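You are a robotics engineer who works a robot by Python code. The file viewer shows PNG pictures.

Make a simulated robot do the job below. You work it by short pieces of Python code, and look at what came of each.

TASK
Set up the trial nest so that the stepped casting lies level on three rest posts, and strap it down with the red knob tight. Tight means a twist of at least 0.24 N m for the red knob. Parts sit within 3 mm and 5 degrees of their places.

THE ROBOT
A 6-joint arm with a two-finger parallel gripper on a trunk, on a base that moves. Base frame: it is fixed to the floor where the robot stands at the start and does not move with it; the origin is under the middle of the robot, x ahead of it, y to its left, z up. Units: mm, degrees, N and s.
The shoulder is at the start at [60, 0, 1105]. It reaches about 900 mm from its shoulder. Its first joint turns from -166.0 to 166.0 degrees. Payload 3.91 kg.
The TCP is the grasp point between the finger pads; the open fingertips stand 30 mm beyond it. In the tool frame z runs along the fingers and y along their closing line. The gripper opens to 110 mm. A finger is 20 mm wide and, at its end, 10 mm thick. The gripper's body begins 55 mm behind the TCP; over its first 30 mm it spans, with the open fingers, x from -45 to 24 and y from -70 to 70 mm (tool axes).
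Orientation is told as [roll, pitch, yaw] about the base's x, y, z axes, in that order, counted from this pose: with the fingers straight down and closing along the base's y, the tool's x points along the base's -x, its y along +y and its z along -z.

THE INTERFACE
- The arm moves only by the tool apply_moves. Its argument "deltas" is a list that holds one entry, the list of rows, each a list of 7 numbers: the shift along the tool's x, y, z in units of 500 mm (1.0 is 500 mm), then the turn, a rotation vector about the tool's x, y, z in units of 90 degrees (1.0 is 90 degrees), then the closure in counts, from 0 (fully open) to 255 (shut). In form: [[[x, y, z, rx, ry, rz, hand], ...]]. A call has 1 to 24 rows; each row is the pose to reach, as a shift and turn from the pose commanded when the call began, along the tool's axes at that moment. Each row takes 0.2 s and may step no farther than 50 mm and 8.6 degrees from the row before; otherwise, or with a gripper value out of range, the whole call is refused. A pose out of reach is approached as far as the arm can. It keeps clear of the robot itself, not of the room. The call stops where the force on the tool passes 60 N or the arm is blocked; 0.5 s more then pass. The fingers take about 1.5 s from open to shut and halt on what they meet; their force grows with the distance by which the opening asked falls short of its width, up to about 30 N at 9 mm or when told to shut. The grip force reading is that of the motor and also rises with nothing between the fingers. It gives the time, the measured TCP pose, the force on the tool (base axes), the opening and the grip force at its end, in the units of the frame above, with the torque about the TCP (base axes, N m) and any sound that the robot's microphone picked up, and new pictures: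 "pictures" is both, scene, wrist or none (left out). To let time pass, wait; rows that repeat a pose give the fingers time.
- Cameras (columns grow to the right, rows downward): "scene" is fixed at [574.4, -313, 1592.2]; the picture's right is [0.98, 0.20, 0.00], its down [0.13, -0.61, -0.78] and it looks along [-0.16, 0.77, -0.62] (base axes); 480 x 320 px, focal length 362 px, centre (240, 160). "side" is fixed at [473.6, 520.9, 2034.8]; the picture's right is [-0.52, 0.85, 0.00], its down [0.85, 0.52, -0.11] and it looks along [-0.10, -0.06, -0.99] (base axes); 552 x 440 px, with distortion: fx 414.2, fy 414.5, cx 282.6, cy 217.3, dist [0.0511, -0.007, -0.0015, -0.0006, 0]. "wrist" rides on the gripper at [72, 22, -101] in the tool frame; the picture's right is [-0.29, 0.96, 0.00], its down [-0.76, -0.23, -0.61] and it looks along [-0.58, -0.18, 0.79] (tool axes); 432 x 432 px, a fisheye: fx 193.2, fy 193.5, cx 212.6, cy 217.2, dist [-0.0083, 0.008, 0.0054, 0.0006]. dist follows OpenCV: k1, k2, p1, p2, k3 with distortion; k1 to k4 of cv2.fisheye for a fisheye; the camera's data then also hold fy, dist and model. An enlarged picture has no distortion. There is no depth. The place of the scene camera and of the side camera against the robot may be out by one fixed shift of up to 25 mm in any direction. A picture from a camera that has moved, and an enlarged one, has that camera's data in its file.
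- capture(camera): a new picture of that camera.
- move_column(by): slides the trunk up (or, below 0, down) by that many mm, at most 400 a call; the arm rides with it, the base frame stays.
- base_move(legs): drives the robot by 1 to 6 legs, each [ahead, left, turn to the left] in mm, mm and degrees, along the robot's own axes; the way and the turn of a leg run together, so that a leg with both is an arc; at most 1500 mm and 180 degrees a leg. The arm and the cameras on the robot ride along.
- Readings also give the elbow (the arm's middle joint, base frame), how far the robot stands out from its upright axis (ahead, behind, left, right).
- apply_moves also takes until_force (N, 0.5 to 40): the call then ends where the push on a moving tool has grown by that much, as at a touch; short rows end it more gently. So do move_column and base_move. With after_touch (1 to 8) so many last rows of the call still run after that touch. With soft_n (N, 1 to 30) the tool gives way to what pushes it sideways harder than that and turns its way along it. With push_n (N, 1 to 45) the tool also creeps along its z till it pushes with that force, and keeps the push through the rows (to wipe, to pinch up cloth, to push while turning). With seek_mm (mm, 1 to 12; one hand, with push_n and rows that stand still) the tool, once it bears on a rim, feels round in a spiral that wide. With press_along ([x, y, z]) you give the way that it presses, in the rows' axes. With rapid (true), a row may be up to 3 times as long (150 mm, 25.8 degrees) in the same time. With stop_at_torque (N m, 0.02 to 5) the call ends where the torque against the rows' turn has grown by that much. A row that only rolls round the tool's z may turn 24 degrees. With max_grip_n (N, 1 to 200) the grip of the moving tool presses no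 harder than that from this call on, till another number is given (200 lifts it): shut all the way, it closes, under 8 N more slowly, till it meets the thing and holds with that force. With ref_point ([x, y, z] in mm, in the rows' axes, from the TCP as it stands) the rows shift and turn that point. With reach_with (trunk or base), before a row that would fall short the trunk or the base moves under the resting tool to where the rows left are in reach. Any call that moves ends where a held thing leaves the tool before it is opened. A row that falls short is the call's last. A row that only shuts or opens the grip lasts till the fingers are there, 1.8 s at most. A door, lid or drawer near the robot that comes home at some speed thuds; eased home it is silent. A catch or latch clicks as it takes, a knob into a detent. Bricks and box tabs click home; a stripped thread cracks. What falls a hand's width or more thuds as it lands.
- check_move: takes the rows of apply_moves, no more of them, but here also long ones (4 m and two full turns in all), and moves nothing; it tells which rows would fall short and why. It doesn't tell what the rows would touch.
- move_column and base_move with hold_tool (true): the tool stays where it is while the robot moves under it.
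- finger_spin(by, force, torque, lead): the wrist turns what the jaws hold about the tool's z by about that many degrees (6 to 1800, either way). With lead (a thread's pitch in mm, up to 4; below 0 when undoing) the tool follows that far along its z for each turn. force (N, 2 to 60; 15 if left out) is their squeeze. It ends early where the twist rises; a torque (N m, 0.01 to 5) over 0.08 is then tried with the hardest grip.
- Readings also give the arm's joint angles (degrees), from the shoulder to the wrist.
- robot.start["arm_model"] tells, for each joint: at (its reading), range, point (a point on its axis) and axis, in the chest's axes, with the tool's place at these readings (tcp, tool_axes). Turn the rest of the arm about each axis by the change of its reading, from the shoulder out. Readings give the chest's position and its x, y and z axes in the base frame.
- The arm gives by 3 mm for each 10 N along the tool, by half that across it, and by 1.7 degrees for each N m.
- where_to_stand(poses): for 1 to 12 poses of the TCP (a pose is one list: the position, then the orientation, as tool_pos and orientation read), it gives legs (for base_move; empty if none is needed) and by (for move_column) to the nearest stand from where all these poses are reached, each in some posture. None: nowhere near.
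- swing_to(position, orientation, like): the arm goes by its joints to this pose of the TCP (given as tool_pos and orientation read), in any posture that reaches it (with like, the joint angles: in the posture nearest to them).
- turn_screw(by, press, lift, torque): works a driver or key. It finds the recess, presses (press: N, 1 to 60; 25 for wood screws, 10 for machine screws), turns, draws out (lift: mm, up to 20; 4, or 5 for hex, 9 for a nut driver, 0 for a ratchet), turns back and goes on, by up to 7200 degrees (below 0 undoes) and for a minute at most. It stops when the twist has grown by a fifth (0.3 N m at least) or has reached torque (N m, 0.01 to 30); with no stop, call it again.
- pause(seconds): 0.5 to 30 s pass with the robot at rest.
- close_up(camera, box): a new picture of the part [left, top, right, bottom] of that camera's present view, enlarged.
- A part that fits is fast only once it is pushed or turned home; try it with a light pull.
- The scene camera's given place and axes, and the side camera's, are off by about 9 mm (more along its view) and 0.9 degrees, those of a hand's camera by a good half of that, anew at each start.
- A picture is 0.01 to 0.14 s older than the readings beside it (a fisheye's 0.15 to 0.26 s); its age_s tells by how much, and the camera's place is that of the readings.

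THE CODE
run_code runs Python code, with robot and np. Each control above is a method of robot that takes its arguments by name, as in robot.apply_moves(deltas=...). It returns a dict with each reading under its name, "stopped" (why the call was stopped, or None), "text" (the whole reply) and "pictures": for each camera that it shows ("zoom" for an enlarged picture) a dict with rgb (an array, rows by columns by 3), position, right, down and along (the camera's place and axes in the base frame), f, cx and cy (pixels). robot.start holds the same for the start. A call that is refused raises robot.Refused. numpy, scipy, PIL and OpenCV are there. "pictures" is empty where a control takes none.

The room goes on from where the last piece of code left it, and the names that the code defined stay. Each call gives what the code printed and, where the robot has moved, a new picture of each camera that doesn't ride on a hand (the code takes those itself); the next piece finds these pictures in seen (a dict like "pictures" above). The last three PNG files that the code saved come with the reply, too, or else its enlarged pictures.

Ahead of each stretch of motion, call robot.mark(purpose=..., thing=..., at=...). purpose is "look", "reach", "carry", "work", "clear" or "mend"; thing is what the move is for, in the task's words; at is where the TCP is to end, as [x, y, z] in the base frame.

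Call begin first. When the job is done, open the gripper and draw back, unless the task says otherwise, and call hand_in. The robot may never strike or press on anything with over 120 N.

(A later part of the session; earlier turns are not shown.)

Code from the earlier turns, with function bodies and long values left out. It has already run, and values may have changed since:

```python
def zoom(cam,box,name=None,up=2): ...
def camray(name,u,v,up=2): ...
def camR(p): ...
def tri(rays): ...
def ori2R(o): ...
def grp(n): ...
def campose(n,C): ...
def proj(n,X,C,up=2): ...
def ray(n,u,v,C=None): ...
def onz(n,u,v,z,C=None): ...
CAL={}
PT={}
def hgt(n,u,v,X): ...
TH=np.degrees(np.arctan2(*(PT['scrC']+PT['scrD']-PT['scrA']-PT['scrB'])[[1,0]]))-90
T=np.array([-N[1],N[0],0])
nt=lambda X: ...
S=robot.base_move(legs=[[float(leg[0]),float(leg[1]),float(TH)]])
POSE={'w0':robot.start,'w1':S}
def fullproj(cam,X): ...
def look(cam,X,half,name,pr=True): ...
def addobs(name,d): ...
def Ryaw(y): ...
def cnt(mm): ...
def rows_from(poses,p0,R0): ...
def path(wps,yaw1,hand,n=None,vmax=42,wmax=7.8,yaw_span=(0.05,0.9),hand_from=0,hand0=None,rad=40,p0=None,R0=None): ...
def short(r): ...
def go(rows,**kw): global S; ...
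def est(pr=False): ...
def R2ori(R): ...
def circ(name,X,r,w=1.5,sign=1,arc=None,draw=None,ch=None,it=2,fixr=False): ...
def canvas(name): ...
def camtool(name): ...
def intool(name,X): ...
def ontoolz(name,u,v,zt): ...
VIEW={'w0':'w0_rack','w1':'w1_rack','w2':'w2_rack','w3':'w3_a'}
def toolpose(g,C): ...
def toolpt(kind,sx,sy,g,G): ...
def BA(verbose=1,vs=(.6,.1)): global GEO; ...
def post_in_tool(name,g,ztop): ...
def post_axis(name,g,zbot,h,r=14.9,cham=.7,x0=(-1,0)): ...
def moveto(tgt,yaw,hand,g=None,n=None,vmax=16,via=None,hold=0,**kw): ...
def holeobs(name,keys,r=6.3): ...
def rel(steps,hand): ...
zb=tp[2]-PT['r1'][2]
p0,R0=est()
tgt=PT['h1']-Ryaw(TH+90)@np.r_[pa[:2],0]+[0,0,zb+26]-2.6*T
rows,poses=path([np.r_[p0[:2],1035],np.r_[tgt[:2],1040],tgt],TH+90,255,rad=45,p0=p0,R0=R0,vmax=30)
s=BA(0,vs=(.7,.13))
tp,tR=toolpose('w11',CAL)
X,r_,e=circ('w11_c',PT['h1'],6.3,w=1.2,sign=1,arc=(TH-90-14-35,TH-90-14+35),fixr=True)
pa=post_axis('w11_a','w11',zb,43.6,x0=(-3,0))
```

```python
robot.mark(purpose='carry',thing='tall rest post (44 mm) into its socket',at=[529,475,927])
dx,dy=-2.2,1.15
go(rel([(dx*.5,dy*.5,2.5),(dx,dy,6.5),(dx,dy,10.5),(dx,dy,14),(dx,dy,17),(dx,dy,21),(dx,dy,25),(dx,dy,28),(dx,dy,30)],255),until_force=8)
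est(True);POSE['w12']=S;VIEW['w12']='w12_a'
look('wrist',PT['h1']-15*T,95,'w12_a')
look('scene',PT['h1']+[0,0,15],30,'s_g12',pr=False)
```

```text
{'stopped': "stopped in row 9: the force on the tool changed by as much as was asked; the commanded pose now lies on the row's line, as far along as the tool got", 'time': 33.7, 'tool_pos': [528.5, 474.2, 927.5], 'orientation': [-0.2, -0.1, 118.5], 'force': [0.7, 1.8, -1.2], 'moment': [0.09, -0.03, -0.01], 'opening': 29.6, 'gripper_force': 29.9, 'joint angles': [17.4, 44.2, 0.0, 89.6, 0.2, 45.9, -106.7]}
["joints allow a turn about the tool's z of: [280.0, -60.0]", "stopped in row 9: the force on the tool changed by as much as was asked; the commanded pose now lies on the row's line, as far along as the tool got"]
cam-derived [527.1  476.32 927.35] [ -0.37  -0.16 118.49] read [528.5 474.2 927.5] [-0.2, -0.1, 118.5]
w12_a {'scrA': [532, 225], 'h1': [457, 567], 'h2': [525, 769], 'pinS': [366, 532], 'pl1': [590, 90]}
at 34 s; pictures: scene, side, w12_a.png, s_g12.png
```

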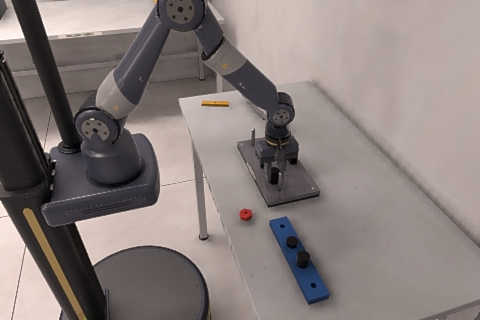

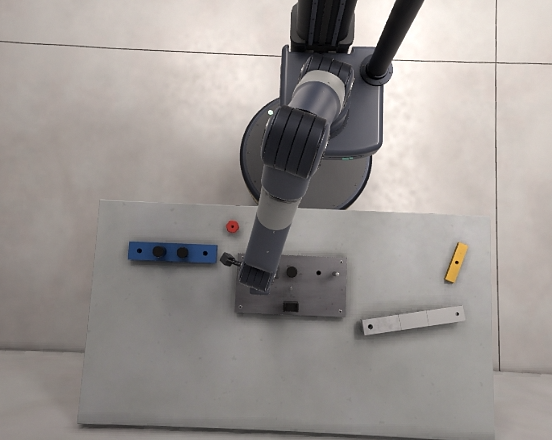

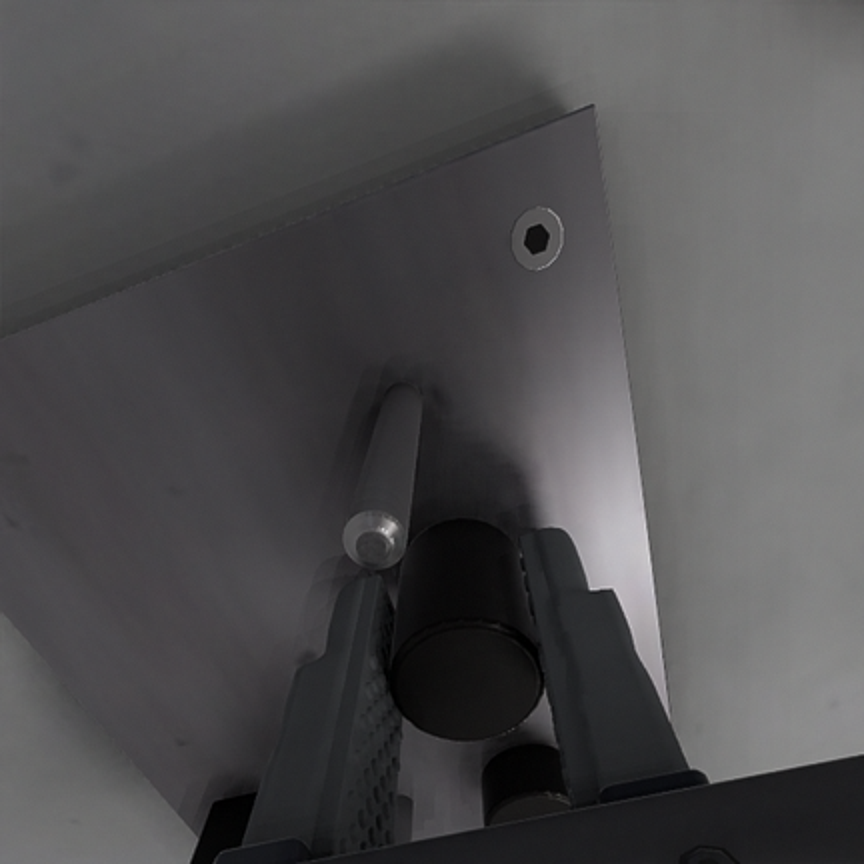

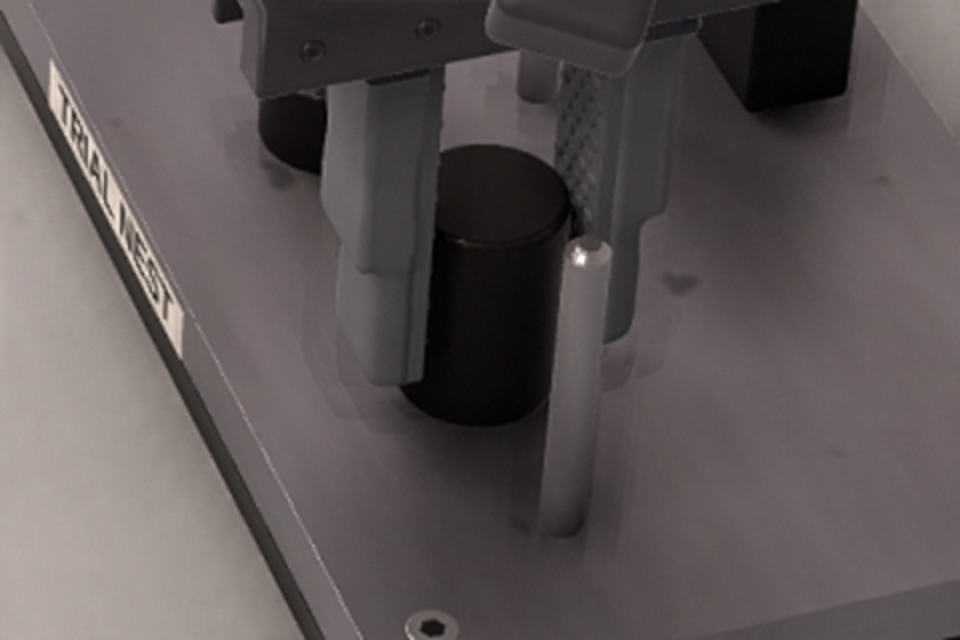

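```python
addobs('w12_a',{'scrA':(537,238.5),'pinS':(372,547),'pl1':(595,106)})
robot.mark(purpose='clear',thing='tall rest post (44 mm)',at=[528,475,1010])
go(rel([(0,0,0)],cnt(46)))
p0,R0=est()
tgt=PT['pC'].copy();tgt[2]=PT['r1'][2]+39;tgt+=1.8*T
rows,poses=path([np.r_[p0[:2],1015],np.r_[tgt[:2],1005],tgt],TH+90,cnt(46),rad=45,p0=p0,R0=R0,vmax=36)
for p,R,_ in poses:print(nt(p).round(),end='; ')
print(len(rows))
robot.mark(purpose='reach',thing='middle-height rest post (32 mm)',at=tgt.round().tolist())
go(rows);est(True);print(tgt);POSE['w13']=S;VIEW['w13']='w13_a'
look('wrist',PT['pC']-[0,0,15],75,'w13_a')
tp,tR=toolpose('w13',CAL);zb=tp[2]-PT['r1'][2];print(zb)
pa=post_axis('w13_a','w13',zb,31.5,x0=((PT['pC']-tp)@tR)[:2]);print(pa)
```

```text
{'stopped': None, 'time': 34.2, 'tool_pos': [527.5, 474.8, 927.1], 'orientation': [-0.2, -0.1, 118.4], 'force': [-0.8, 0.3, 0.3], 'moment': [0.02, 0.02, -0.04], 'opening': 46.5, 'gripper_force': 0.1, 'joint angles': [17.5, 44.3, 0.0, 89.6, 0.2, 45.8, -106.7]}
['mean force: [0.18, 0.91, -0.58]', "joints allow a turn about the tool's z of: [280.0, -60.0]"]
[691. 160. 931.]; [691. 160. 944.]; [691. 160. 966.]; [691. 154. 996.]; [ 687.  125. 1013.]; [ 682.   90. 1013.]; [ 677.   55. 1011.]; [ 672.   20. 1010.]; [ 668.  -15. 1009.]; [ 663.  -50. 1008.]; [ 658.  -85. 1006.]; [ 654. -114.  988.]; [ 653. -121.  959.]; [ 653. -121.  936.]; [ 653. -121.  923.]; [ 653. -121.  919.]; 16
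{'stopped': None, 'time': 38.6, 'tool_pos': [632.8, 209.9, 920.3], 'orientation': [0.0, 0.5, 119.0], 'force': [-0.4, 0.0, 0.4], 'moment': [-0.03, -0.05, 0.02], 'opening': 46.5, 'gripper_force': 0.0, 'joint angles': [46.5, 58.8, 0.0, 61.0, -0.2, 59.8, -135.9]}
["joints allow a turn about the tool's z of: [300.0, -30.0]"]
cam-derived [631.53 209.78 920.12] [ -0.06   0.32 119.04] read [632.8 209.9 920.3] [0.0, 0.5, 119.0]
[630.51 209.46 918.73]
w13_a {'pB': [511, 729], 'pC': [425, 523], 'pD': [268, 1]}
40.3966942088598
[0.59 2.03 9.59] 0.05045173281482995
[ 0.12  1.99 40.39] 0.03218751989036672
[ 0.36  2.01 24.99]
at 39 s; pictures: scene, side, w13_a.png, fit.png
```

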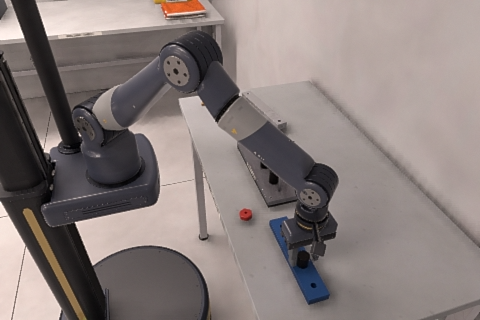

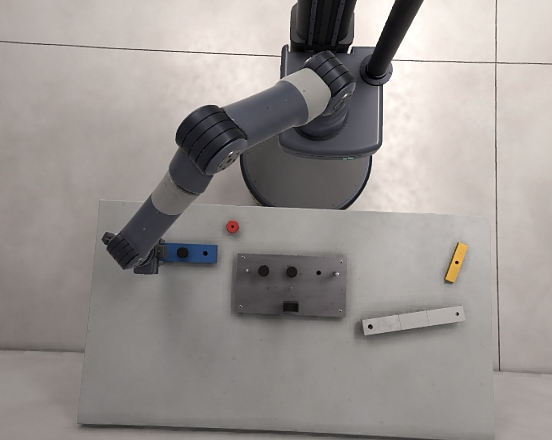

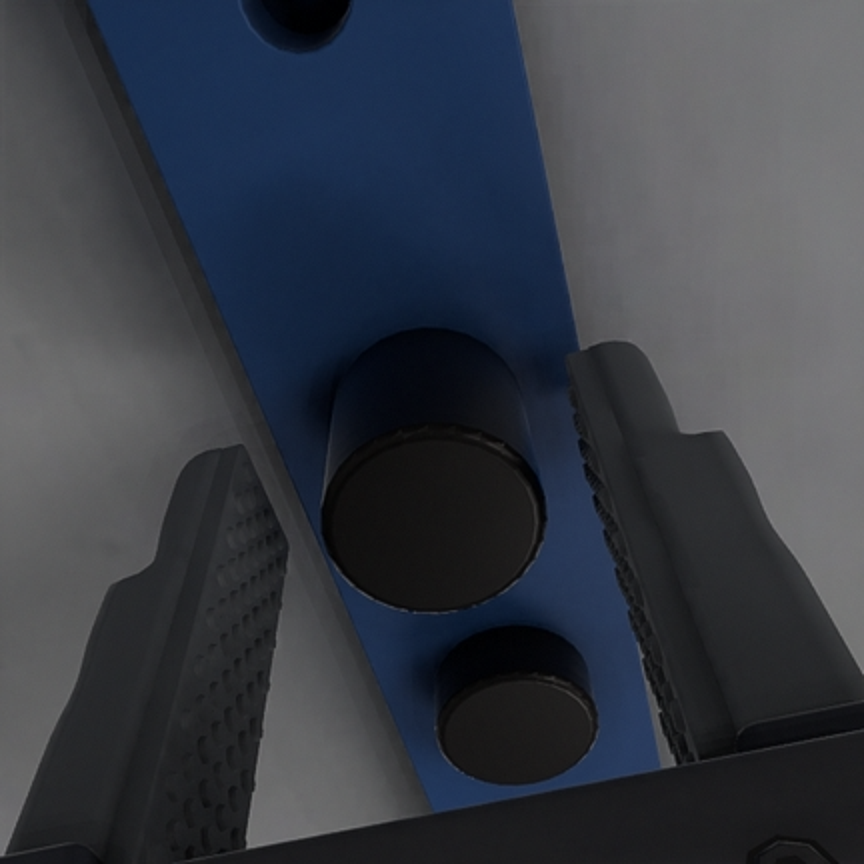

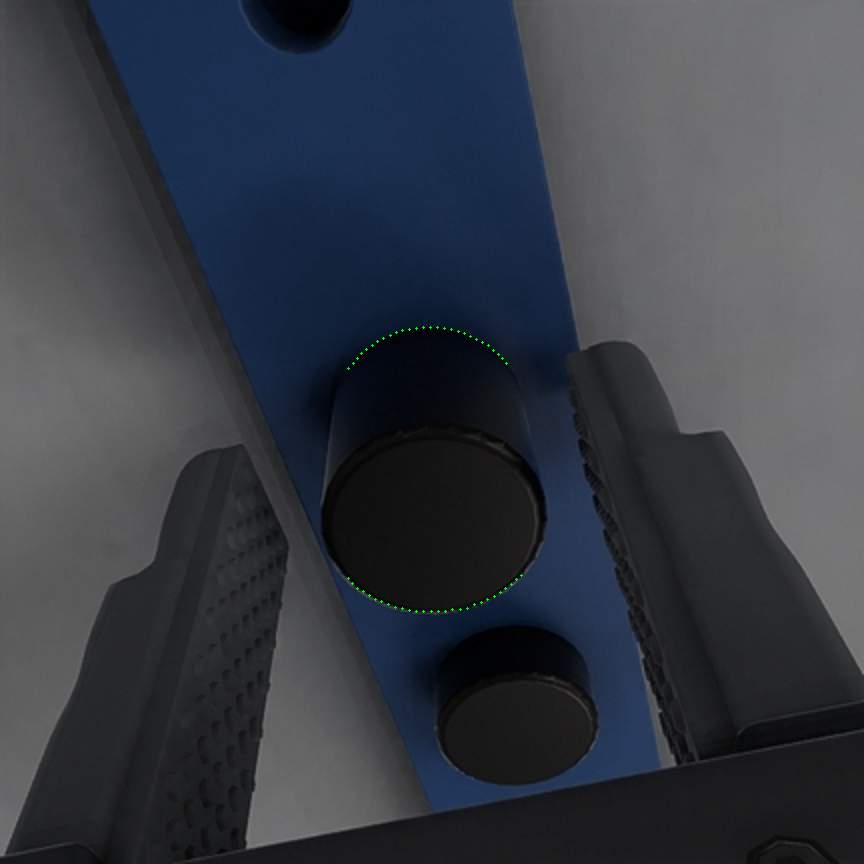

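```python
robot.mark(purpose='reach',thing='middle-height rest post (32 mm)',at=[631,209,919])
go(rel([(0,1.4,1)],cnt(40))+rel([(0,1.4,1)],255))
POSE['w14']=S;VIEW['w14']='w14_a';p0,R0=est(True)
look('wrist',PT['pC']-[0,0,15],75,'w14_a',pr=False)
tp,tR=toolpose('w14',CAL);zb=p0[2]-PT['r1'][2];print(zb)
pa=post_axis('w14_a','w14',zb,31.5,x0=(0,0));print(pa)
if S['gripper_force']>20 and 27<S['opening']<31:
    tgt=PT['h3']-Ryaw(TH+90)@np.r_[pa[:2],0]+[0,0,zb+28]-3*T
    rows,poses=path([np.r_[p0[:2],1030],np.r_[tgt[:2],1035],tgt],TH+90,255,rad=50,p0=p0,R0=R0,vmax=38)
    for p,R,_ in poses:print(nt(p).round(),end='; ')
    robot.mark(purpose='carry',thing='middle-height rest post (32 mm) to the socket by the large pin',at=tgt.round().tolist())
    go(rows);est(True);print(tgt);POSE['w15']=S;VIEW['w15']='w15_a'
    look('wrist',PT['h3']-25*T,90,'w15_a')
    look('wrist',PT['h3'],30,'w15_c')
```

```text
{'stopped': None, 'time': 39.2, 'tool_pos': [631.2, 208.8, 918.9], 'orientation': [0.0, 0.4, 119.0], 'force': [-0.5, -1.5, 1.5], 'moment': [-0.03, -0.02, -0.01], 'opening': 29.2, 'gripper_force': 30.1, 'joint angles': [46.5, 58.9, 0.0, 61.1, -0.3, 59.7, -136.0]}
["joints allow a turn about the tool's z of: [300.0, -30.0]"]
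cam-derived [630.6  209.09 919.02] [ -0.11   0.34 119.05] read [631.2 208.8 918.9] [0.0, 0.4, 119.0]
39.232406685964634
[ 1.02 -0.14  8.44] 0.055700726201163064
[ 0.72 -0.19 39.24] 0.03169426307690859
[ 0.87 -0.16 23.84]
[ 653. -122.  923.]; [ 653. -122.  933.]; [ 653. -122.  951.]; [ 653. -122.  976.]; [ 654. -116. 1007.]; [ 656.  -88. 1029.]; [ 660.  -51. 1031.]; [ 663.  -13. 1031.]; [ 666.   24. 1032.]; [ 670.   61. 1032.]; [ 673.   98. 1033.]; [ 676.  136. 1033.]; [ 680.  173. 1033.]; [ 683.  210. 1034.]; [ 686.  248. 1034.]; [ 690.  284. 1030.]; [ 692.  305. 1008.]; [692. 309. 983.]; [692. 309. 965.]; [692. 309. 955.]; [692. 309. 951.]; {'stopped': None, 'time': 44.3, 'tool_pos': [457.9, 606.0, 949.5], 'orientation': [-0.1, 0.1, 119.1], 'force': [-0.9, -0.1, -2.0], 'moment': [0.03, 0.0, 0.01], 'opening': 29.2, 'gripper_force': 30.1, 'joint angles': [-1.9, 39.6, 0.0, 93.0, -0.1, 47.3, -87.7]}
["joints allow a turn about the tool's z of: [260.0, -80.0]"]
cam-derived [454.49 605.24 950.65] [ -0.04   0.13 119.08] read [457.9 606.  949.5] [-0.1, 0.1, 119.1]
[456.62 604.7  951.16]
w15_a {'scrC': [626, 781], 'h2': [375, 313], 'h3': [476, 636]}
w15_c {'h3': [435, 458]}
at 44 s; pictures: scene, side, fit.png, w15_a.png, w15_c.png
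```

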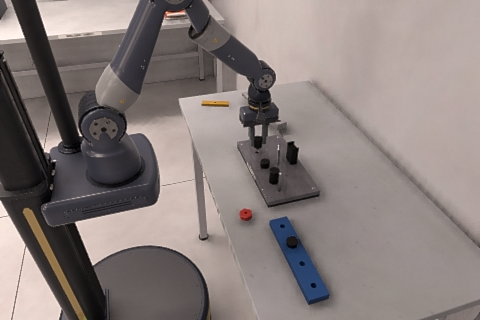

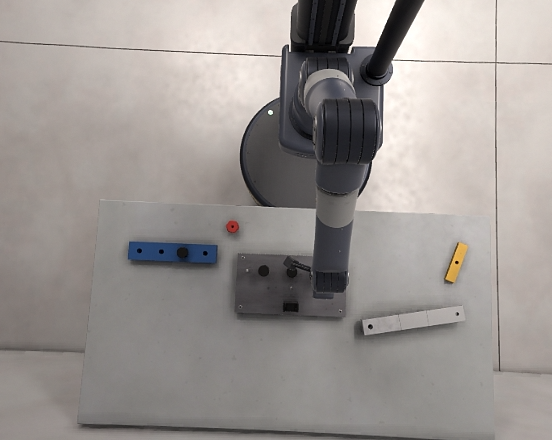

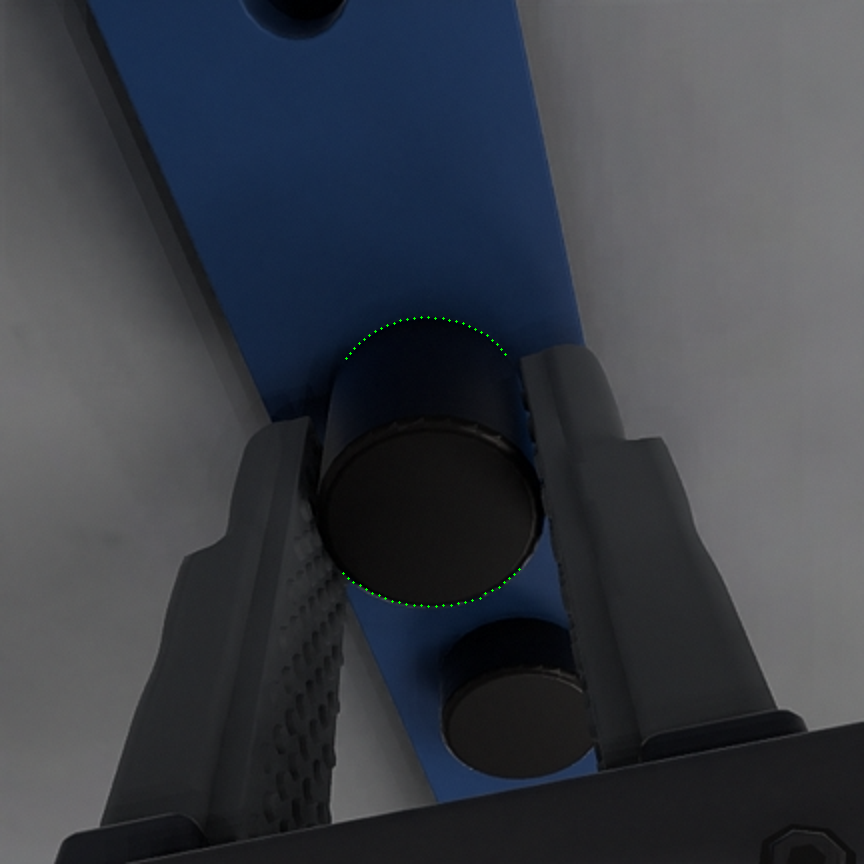

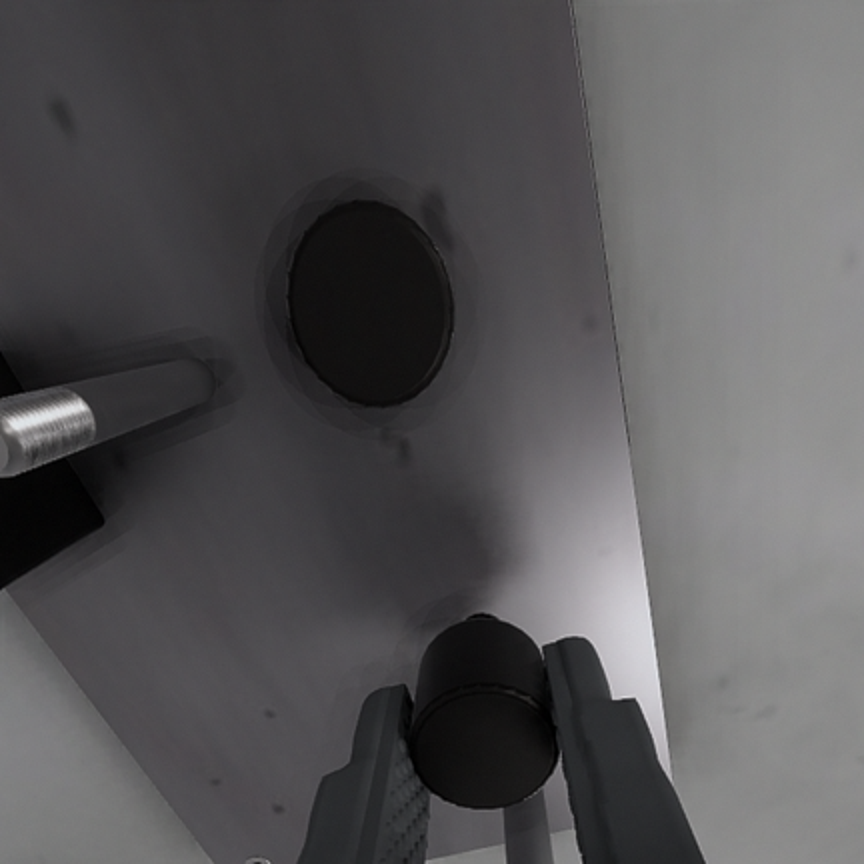

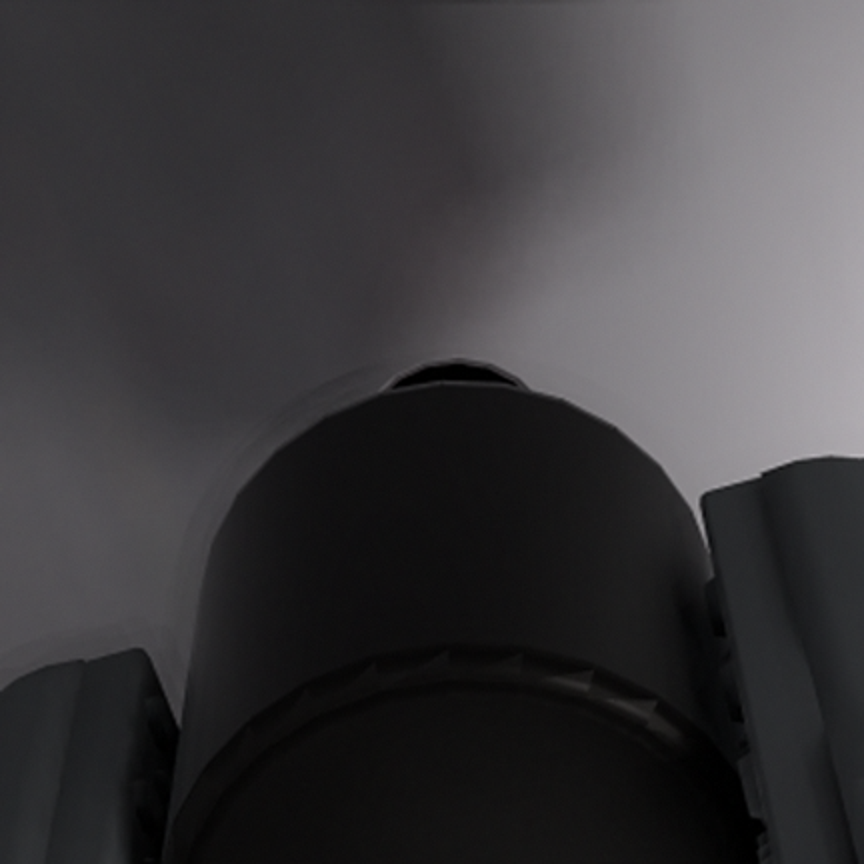

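```python
for g in('w13','w14'):VIEW.pop(g,None)
look('wrist',PT['stud'],30,'w15_d')
look('wrist',PT['scrD'],30,'w15_e')
X,r_,e=circ('w15_a',PT['h2']+[0,0,18.6],14.9,w=3,sign=1);print(X-PT['h2'],r_,e)
X2,r_,e=circ('w15_c',PT['h3'],6.3,w=3,sign=1,arc=(TH-90-14-35,TH-90-14+35),fixr=True,it=3);print(X2-PT['h3'],e)
```

```text
w15_d {'stud': [515, 506]}
w15_e {'scrD': [467, 403], 'pl4': [404, 531]}
[-1.52 -0.69 18.6 ] 14.915405709094573 0.04153451512939732
[-1.22 -0.53  0.  ] 0.025257529240758636
at 44 s; pictures: w15_d.png, w15_e.png
```

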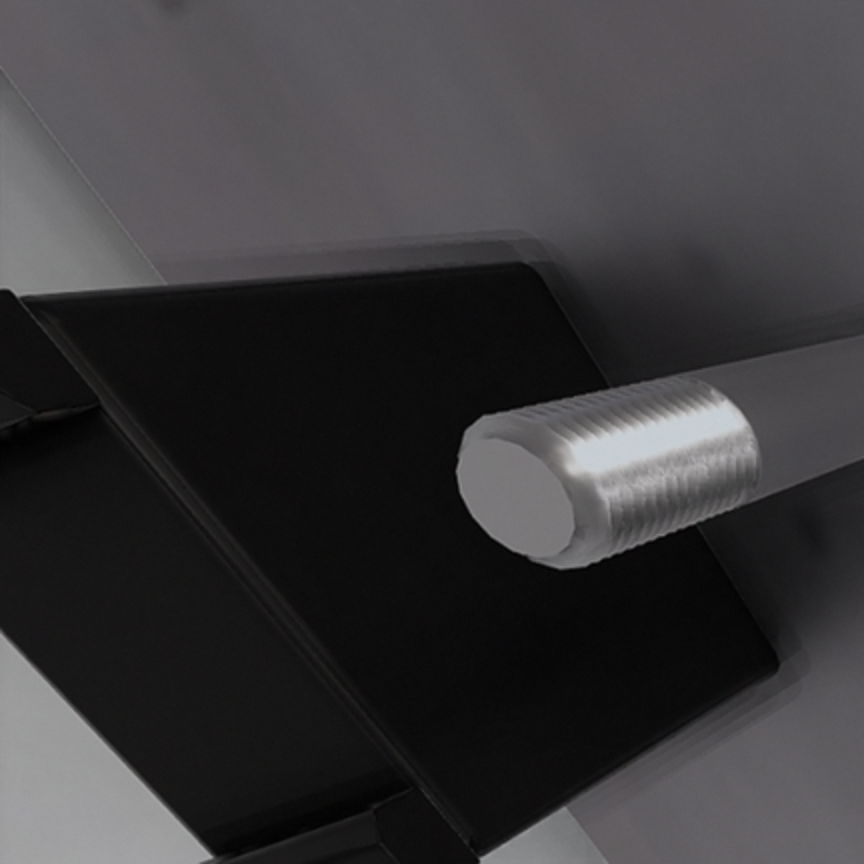

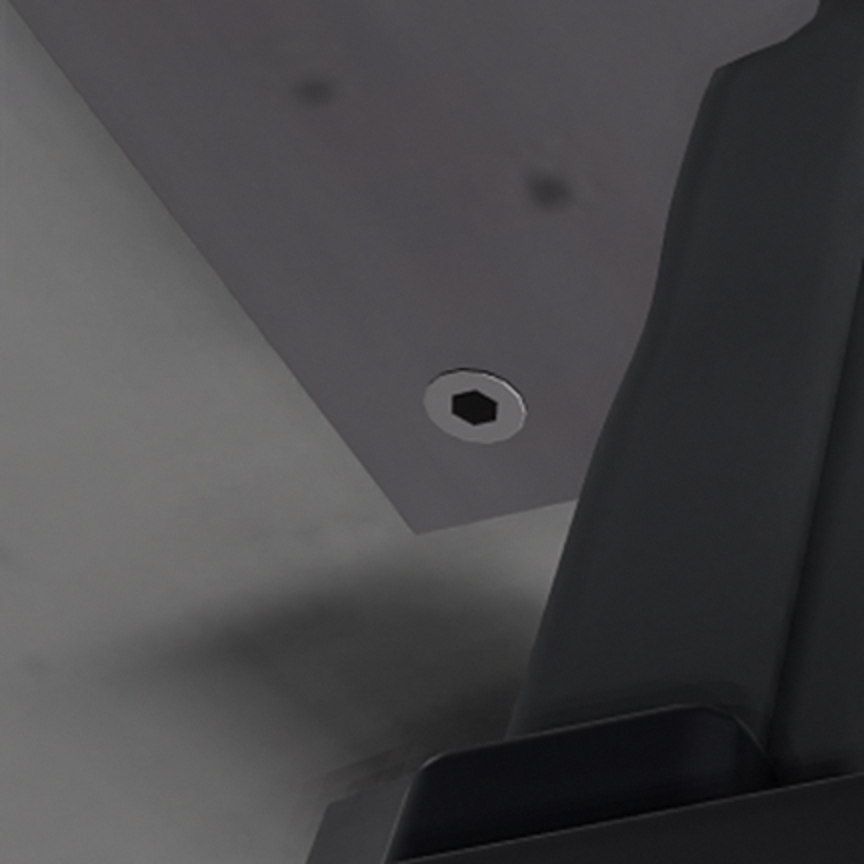

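```python
addobs('w15_d',{'stud':(516.5,497.5)});addobs('w15_e',{'scrD':(474.5,407.5),'pl4':(415,535)})
addobs('w15_c',{'h3':tuple(proj('w15_c',X2,CAL))})
VIEW.pop('w10',None)
s=BA(0,vs=(.8,.13));print(CAL['w'],CAL['w15'],s.cost)
tp,tR=toolpose('w15',CAL);print(tp,R2ori(tR),'hole in tool',(PT['h3']-tp)@tR)
X,r_,e=circ('w15_a',PT['h2']+[0,0,18.6],14.9,w=3,sign=1);print(X-PT['h2'],r_,e)
X2,r_,e=circ('w15_c',PT['h3'],6.3,w=1.5,sign=1,arc=(TH-90-14-35,TH-90-14+35),fixr=True,it=3);print((X2-tp)@tR,e)
pa=post_axis('w15_a','w15',zb,31.5,x0=(.8,0));print(pa)
for k in ['h1','h2','h3','pinS','pinB','stud']:print(k,nt(PT[k]))
```

```text
[-3.68 -1.28  6.58 -0.36  0.26 -0.09] [ 1.04  0.75 -0.94  0.01 -0.02 -0.07] 89.02399842261629
[455.66 606.04 949.72] [ -0.07   0.13 119.01] hole in tool [-0.51 -0.3  65.71]
[-0.64  0.13 18.6 ] 14.798889405828698 0.03977429139358257
[-0.52 -0.31 65.71] 0.03287421717597461
[ 0.9  -0.07  8.43] 0.06920512817656199
[ 0.67 -0.06 39.23] 0.037436614795640644
[ 0.79 -0.07 23.83]
h1 [692.7  163.25 883.95]
h2 [692.33 237.07 884.01]
h3 [692.08 310.93 884.01]
pinS [692.75 121.4  949.83]
pinB [691.76 353.04 950.17]
stud [734.08 237.17 959.95]
at 44 s; pictures: fit.png
```

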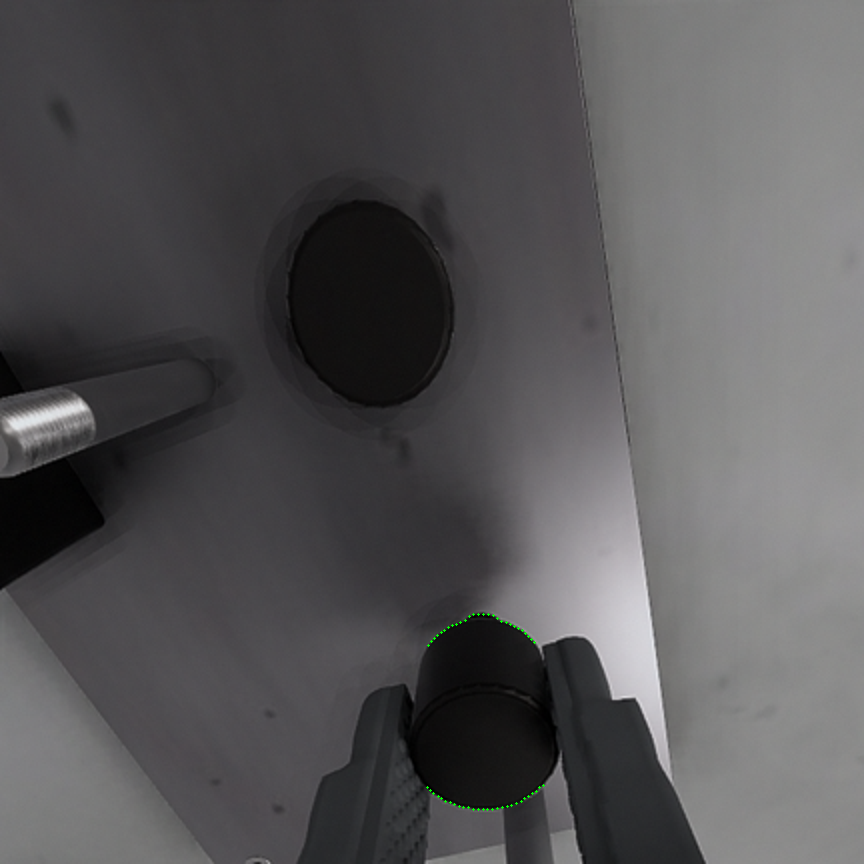

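```python
robot.mark(purpose='carry',thing='middle-height rest post (32 mm) into its socket',at=[455,607,923])
dx,dy=-1.2,-0.2
go(rel([(dx*.5,dy*.5,2.5),(dx,dy,6.5),(dx,dy,10.5),(dx,dy,14),(dx,dy,17),(dx,dy,21),(dx,dy,25),(dx,dy,28),(dx,dy,30)],255),until_force=8)
est(True);POSE['w16']=S
look('wrist',PT['h3']-25*T,90,'w16_a')
look('scene',PT['h2']+[0,0,25],45,'s_g16',pr=False)
```

```text
{'stopped': None, 'time': 46.3, 'tool_pos': [455.6, 607.6, 923.2], 'orientation': [-0.2, 0.1, 119.1], 'force': [0.2, 1.5, 4.5], 'moment': [-0.01, -0.03, -0.03], 'opening': 29.2, 'gripper_force': 30.0, 'joint angles': [-2.1, 42.8, 0.0, 93.6, -0.1, 43.4, -87.4]}
["joints allow a turn about the tool's z of: [260.0, -80.0]"]
cam-derived [455.28 607.7  923.65] [ -0.16   0.09 119.12] read [455.6 607.6 923.2] [-0.2, 0.1, 119.1]
w16_a {'scrC': [651, 797], 'h2': [353, 244], 'h3': [477, 635]}
at 46 s; pictures: scene, side, w16_a.png, s_g16.png
```

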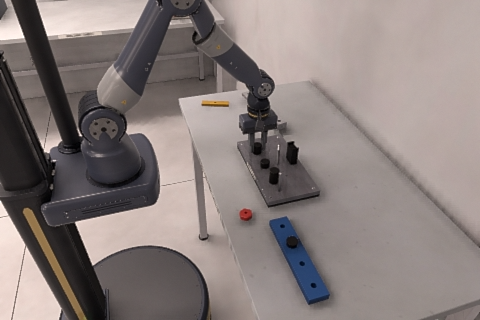

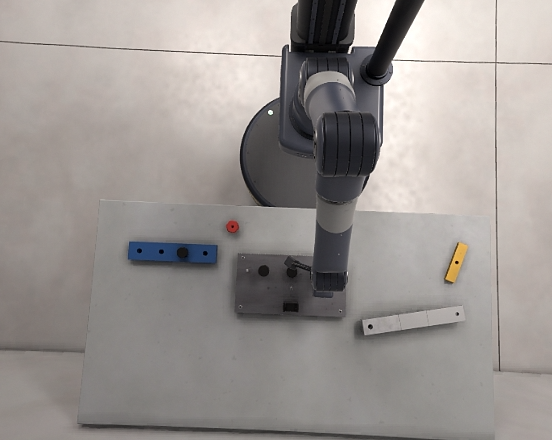

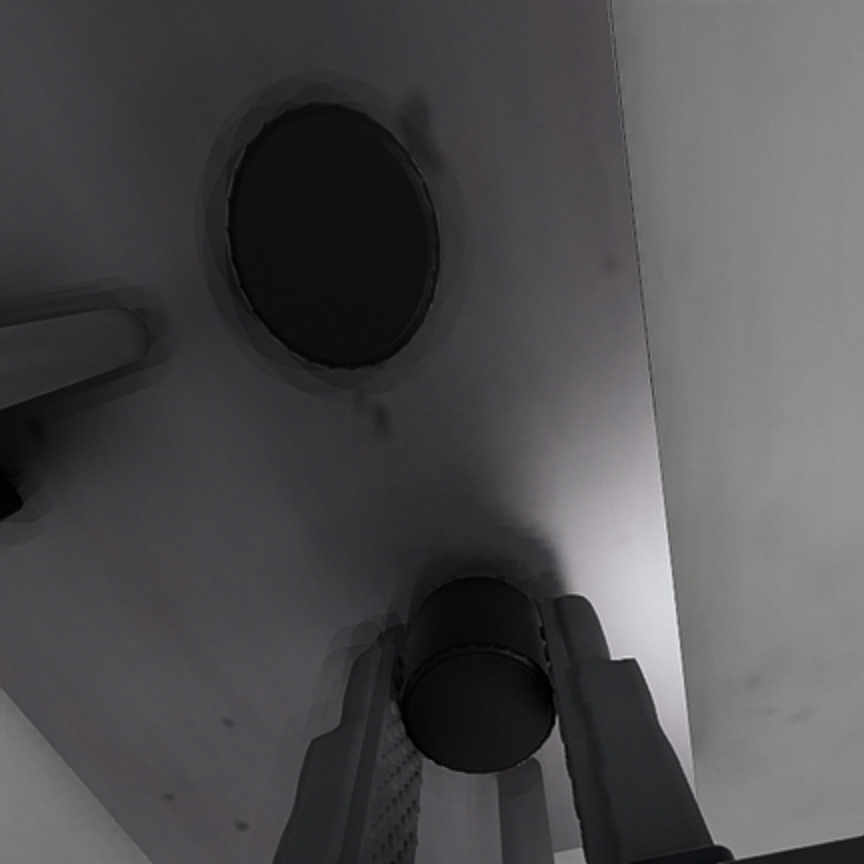

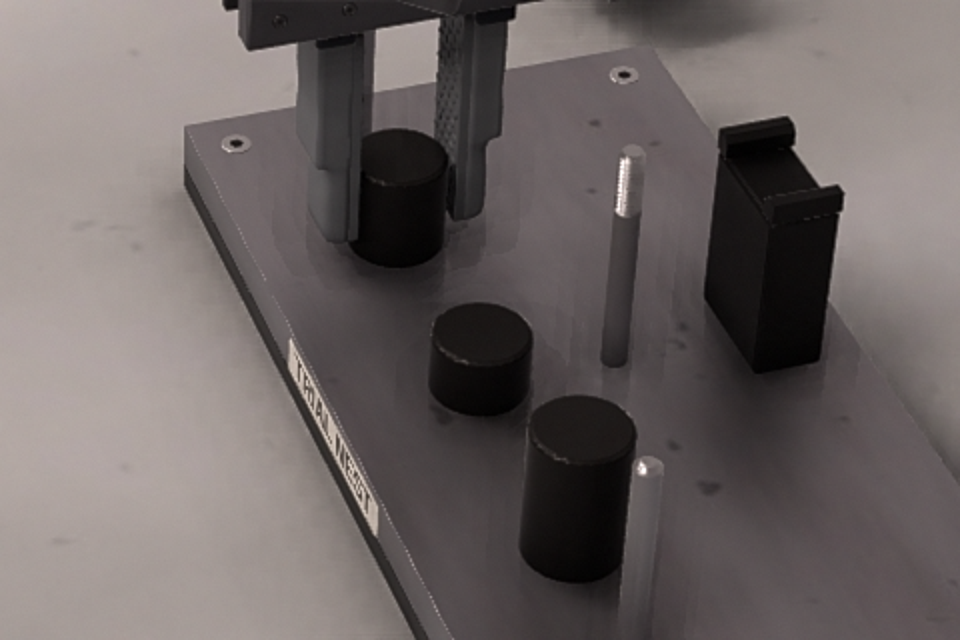

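```python
ax=PT['cS']-PT['cB'];ax[2]=0;Lh=np.linalg.norm(ax);ax/=Lh;yawC=np.degrees(np.arctan2(ax[1],ax[0]))
print(Lh,np.linalg.norm(PT['pinS']-PT['pinB']),yawC)
gC=(PT['cS']+PT['cB'])/2-19.5*ax
robot.mark(purpose='clear',thing='middle-height rest post (32 mm)',at=[455,607,1010])
go(rel([(0,0,0)],cnt(46)))
p0,R0=est()
tgt=gC+[0,0,60]
rows,poses=path([np.r_[p0[:2],1012],np.r_[tgt[:2],1008],tgt],yawC,cnt(60),rad=45,p0=p0,R0=R0,vmax=36,yaw_span=(.3,.9),hand0=cnt(46),hand_from=.4)
for p,R,_ in poses:print(nt(p).round(),end='; ')
print(len(rows),robot.check_move(deltas=[rows])['text'])
robot.mark(purpose='reach',thing='stepped casting',at=tgt.round().tolist())
go(rows);est(True);print(tgt);POSE['w17']=S;VIEW['w17']='w17_a'
look('wrist',PT['cB']+20*ax,75,'w17_a')
look('wrist',gC+10*ax,65,'w17_b')
```

```text
231.89055114922604 231.6390565139832 130.02264477286715
{'stopped': None, 'time': 47.8, 'tool_pos': [453.8, 606.2, 923.4], 'orientation': [-0.1, 0.1, 119.1], 'force': [0.6, 0.2, 0.1], 'moment': [0.02, -0.01, 0.02], 'opening': 46.3, 'gripper_force': 0.0, 'joint angles': [-2.1, 42.7, 0.0, 93.7, -0.1, 43.4, -87.4]}
['mean force: [0.06, 0.58, -0.45]', "joints allow a turn about the tool's z of: [260.0, -80.0]"]
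[690. 312. 929.]; [690. 312. 944.]; [690. 312. 969.]; [ 695.  322. 1000.]; [ 709.  351. 1011.]; [ 725.  382. 1011.]; [ 741.  414. 1010.]; [ 757.  445. 1010.]; [ 773.  477. 1009.]; [ 788.  508. 1009.]; [803. 536. 998.]; [807. 546. 976.]; [808. 547. 961.]; [808. 547. 956.]; 14 every row is in reach
{'stopped': None, 'time': 51.6, 'tool_pos': [446.1, 867.2, 955.5], 'orientation': [0.4, 0.0, 129.7], 'force': [0.6, 0.4, -0.2], 'moment': [0.01, 0.04, -0.01], 'opening': 60.1, 'gripper_force': 0.0, 'joint angles': [-23.9, 61.3, 0.0, 49.1, 0.2, 69.9, -76.6]}
["joints allow a turn about the tool's z of: [250.0, -90.0]"]
cam-derived [445.56 868.11 954.32] [  0.5   -0.08 129.78] read [446.1 867.2 955.5] [0.4, 0.0, 129.7]
[443.25 868.9  955.81]
w17_a {'cB': [644, 387], 'cS': [775, 806], 'c1': [680, 272], 'c2': [559, 330], 'c3': [805, 816], 'c4': [754, 825], 'c5': [756, 599], 'c6': [675, 624], 'c7': [783, 720], 'c8': [719, 735], 'pl4': [671, 2]}
w17_b {'c5': [505, 257], 'c6': [234, 341], 'c7': [597, 664], 'c8': [382, 716]}
at 52 s; pictures: scene, side, w17_a.png, w17_b.png
```

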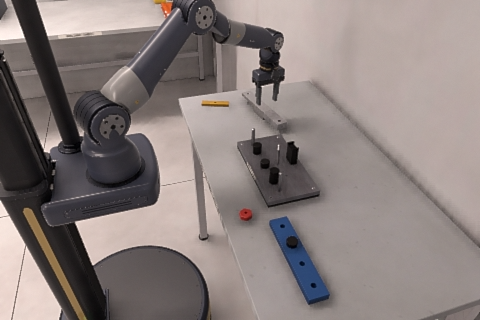

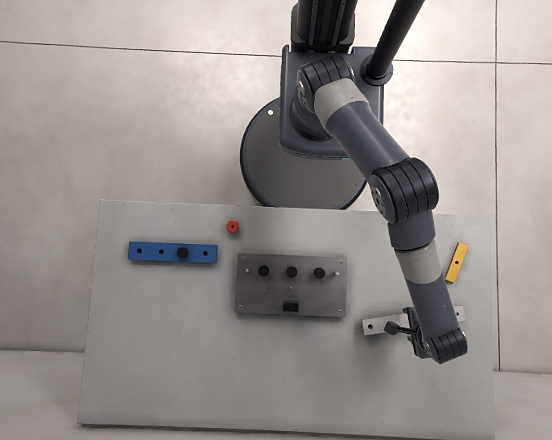

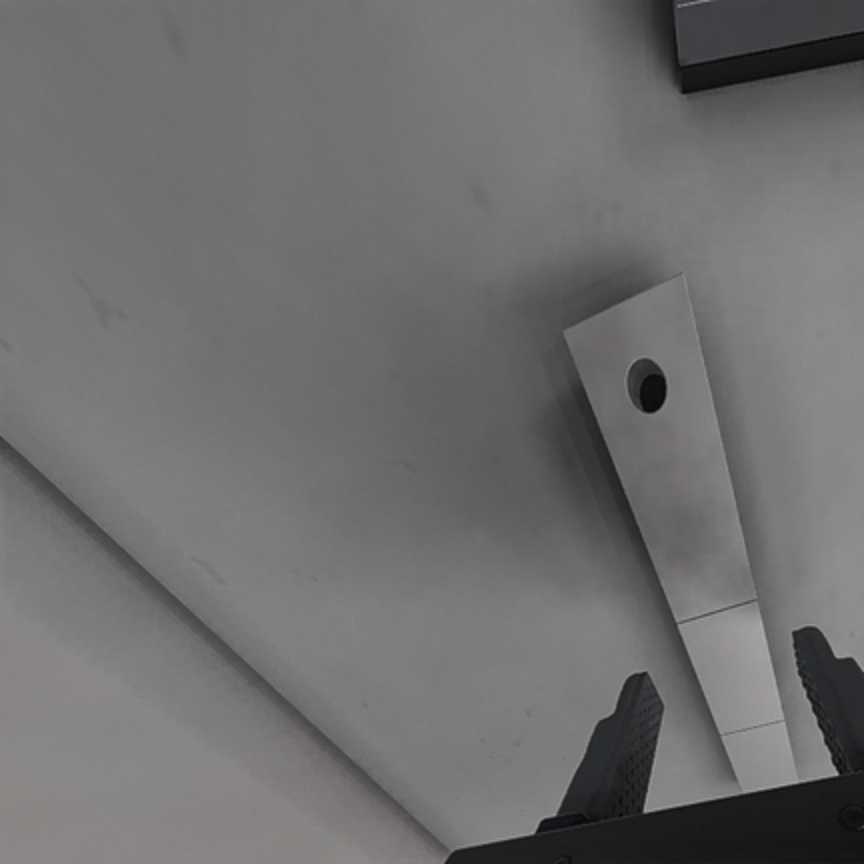

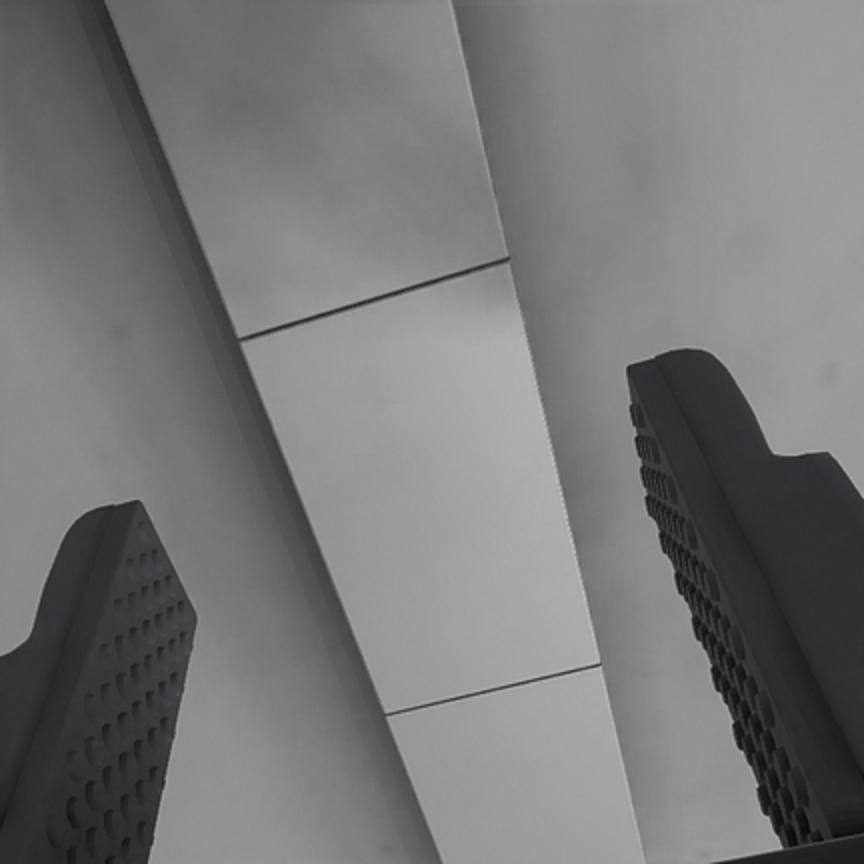

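```python
addobs('w17_a',{'c1':(684,272),'c2':(563,331),'c5':(757,600),'c6':(678,623.5),'c7':(784,720.5),'c8':(721,735)})
addobs('w17_b',{'c5':(510,259),'c6':(239,340),'c7':(601,664),'c8':(386,715)})
X,r_,e=circ('w17_a',PT['cB'],6.4,w=1.5,sign=0);print(X-PT['cB'],r_,e);addobs('w17_a',{'cB':tuple(proj('w17_a',X,CAL))})
s=BA(0,vs=(.8,.13));print(CAL['w'],CAL['w17'],s.cost)
ax=PT['cS']-PT['cB'];ax[2]=0;Lh=np.linalg.norm(ax);ax/=Lh;yawC=np.degrees(np.arctan2(ax[1],ax[0]))
gC=(PT['cS']+PT['cB'])/2-19.5*ax
p0,R0=toolpose('w17',CAL);print(p0,R2ori(R0),gC,yawC,(gC-p0)@R0)
```

```text
[-0.95 -0.37  0.  ] 6.4408413020946105 0.02964469578231954
[-3.71 -1.26  6.56 -0.35  0.27 -0.1 ] [ 0.53 -0.21  0.52  0.03 -0.04  0.04] 91.84303473838331
[446.12 867.93 954.84] [  0.45  -0.07 129.82] [443.09 868.48 896.08] 130.03728567436406 [-2.29  1.51 58.78]
at 52 s; pictures: none, as the robot has not moved
```

```python
tgt=gC+[0,0,6]
e0=R2ori(R0);R0h=ori2R([e0[0]*.6,e0[1]*.6,e0[2]])
rows,poses=path([tgt],yawC,cnt(60),n=5,p0=p0,R0=R0h)
rows.append(rows[-1][:6]+[255.])
robot.mark(purpose='reach',thing='stepped casting',at=tgt.round().tolist())
go(rows);est(True);print(tgt);POSE['w18']=S
def lookt(pt_tool,half,name):
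    p,R=est();return look('wrist',p+R@np.array(pt_tool,float),half,name,pr=False)
lookt([88,0,6],45,'w18_a');lookt([0,0,6],75,'w18_b')
look('scene',(PT['cB']+PT['cS'])/2,40,'s_g18',pr=False)
```

```text
{'stopped': None, 'time': 53.6, 'tool_pos': [442.2, 869.1, 902.4], 'orientation': [-0.2, -0.2, 130.4], 'force': [0.1, -0.2, -0.4], 'moment': [-0.01, -0.02, 0.01], 'opening': 0.0, 'gripper_force': 23.6, 'joint angles': [-24.2, 65.3, 0.0, 51.2, 0.2, 63.0, -76.8]}
["joints allow a turn about the tool's z of: [250.0, -90.0]"]
cam-derived [442.75 868.24 902.03] [ -0.29  -0.18 130.33] read [442.2 869.1 902.4] [-0.2, -0.2, 130.4]
[443.09 868.48 902.08]
at 54 s; pictures: scene, side, w18_a.png, w18_b.png, s_g18.png
```

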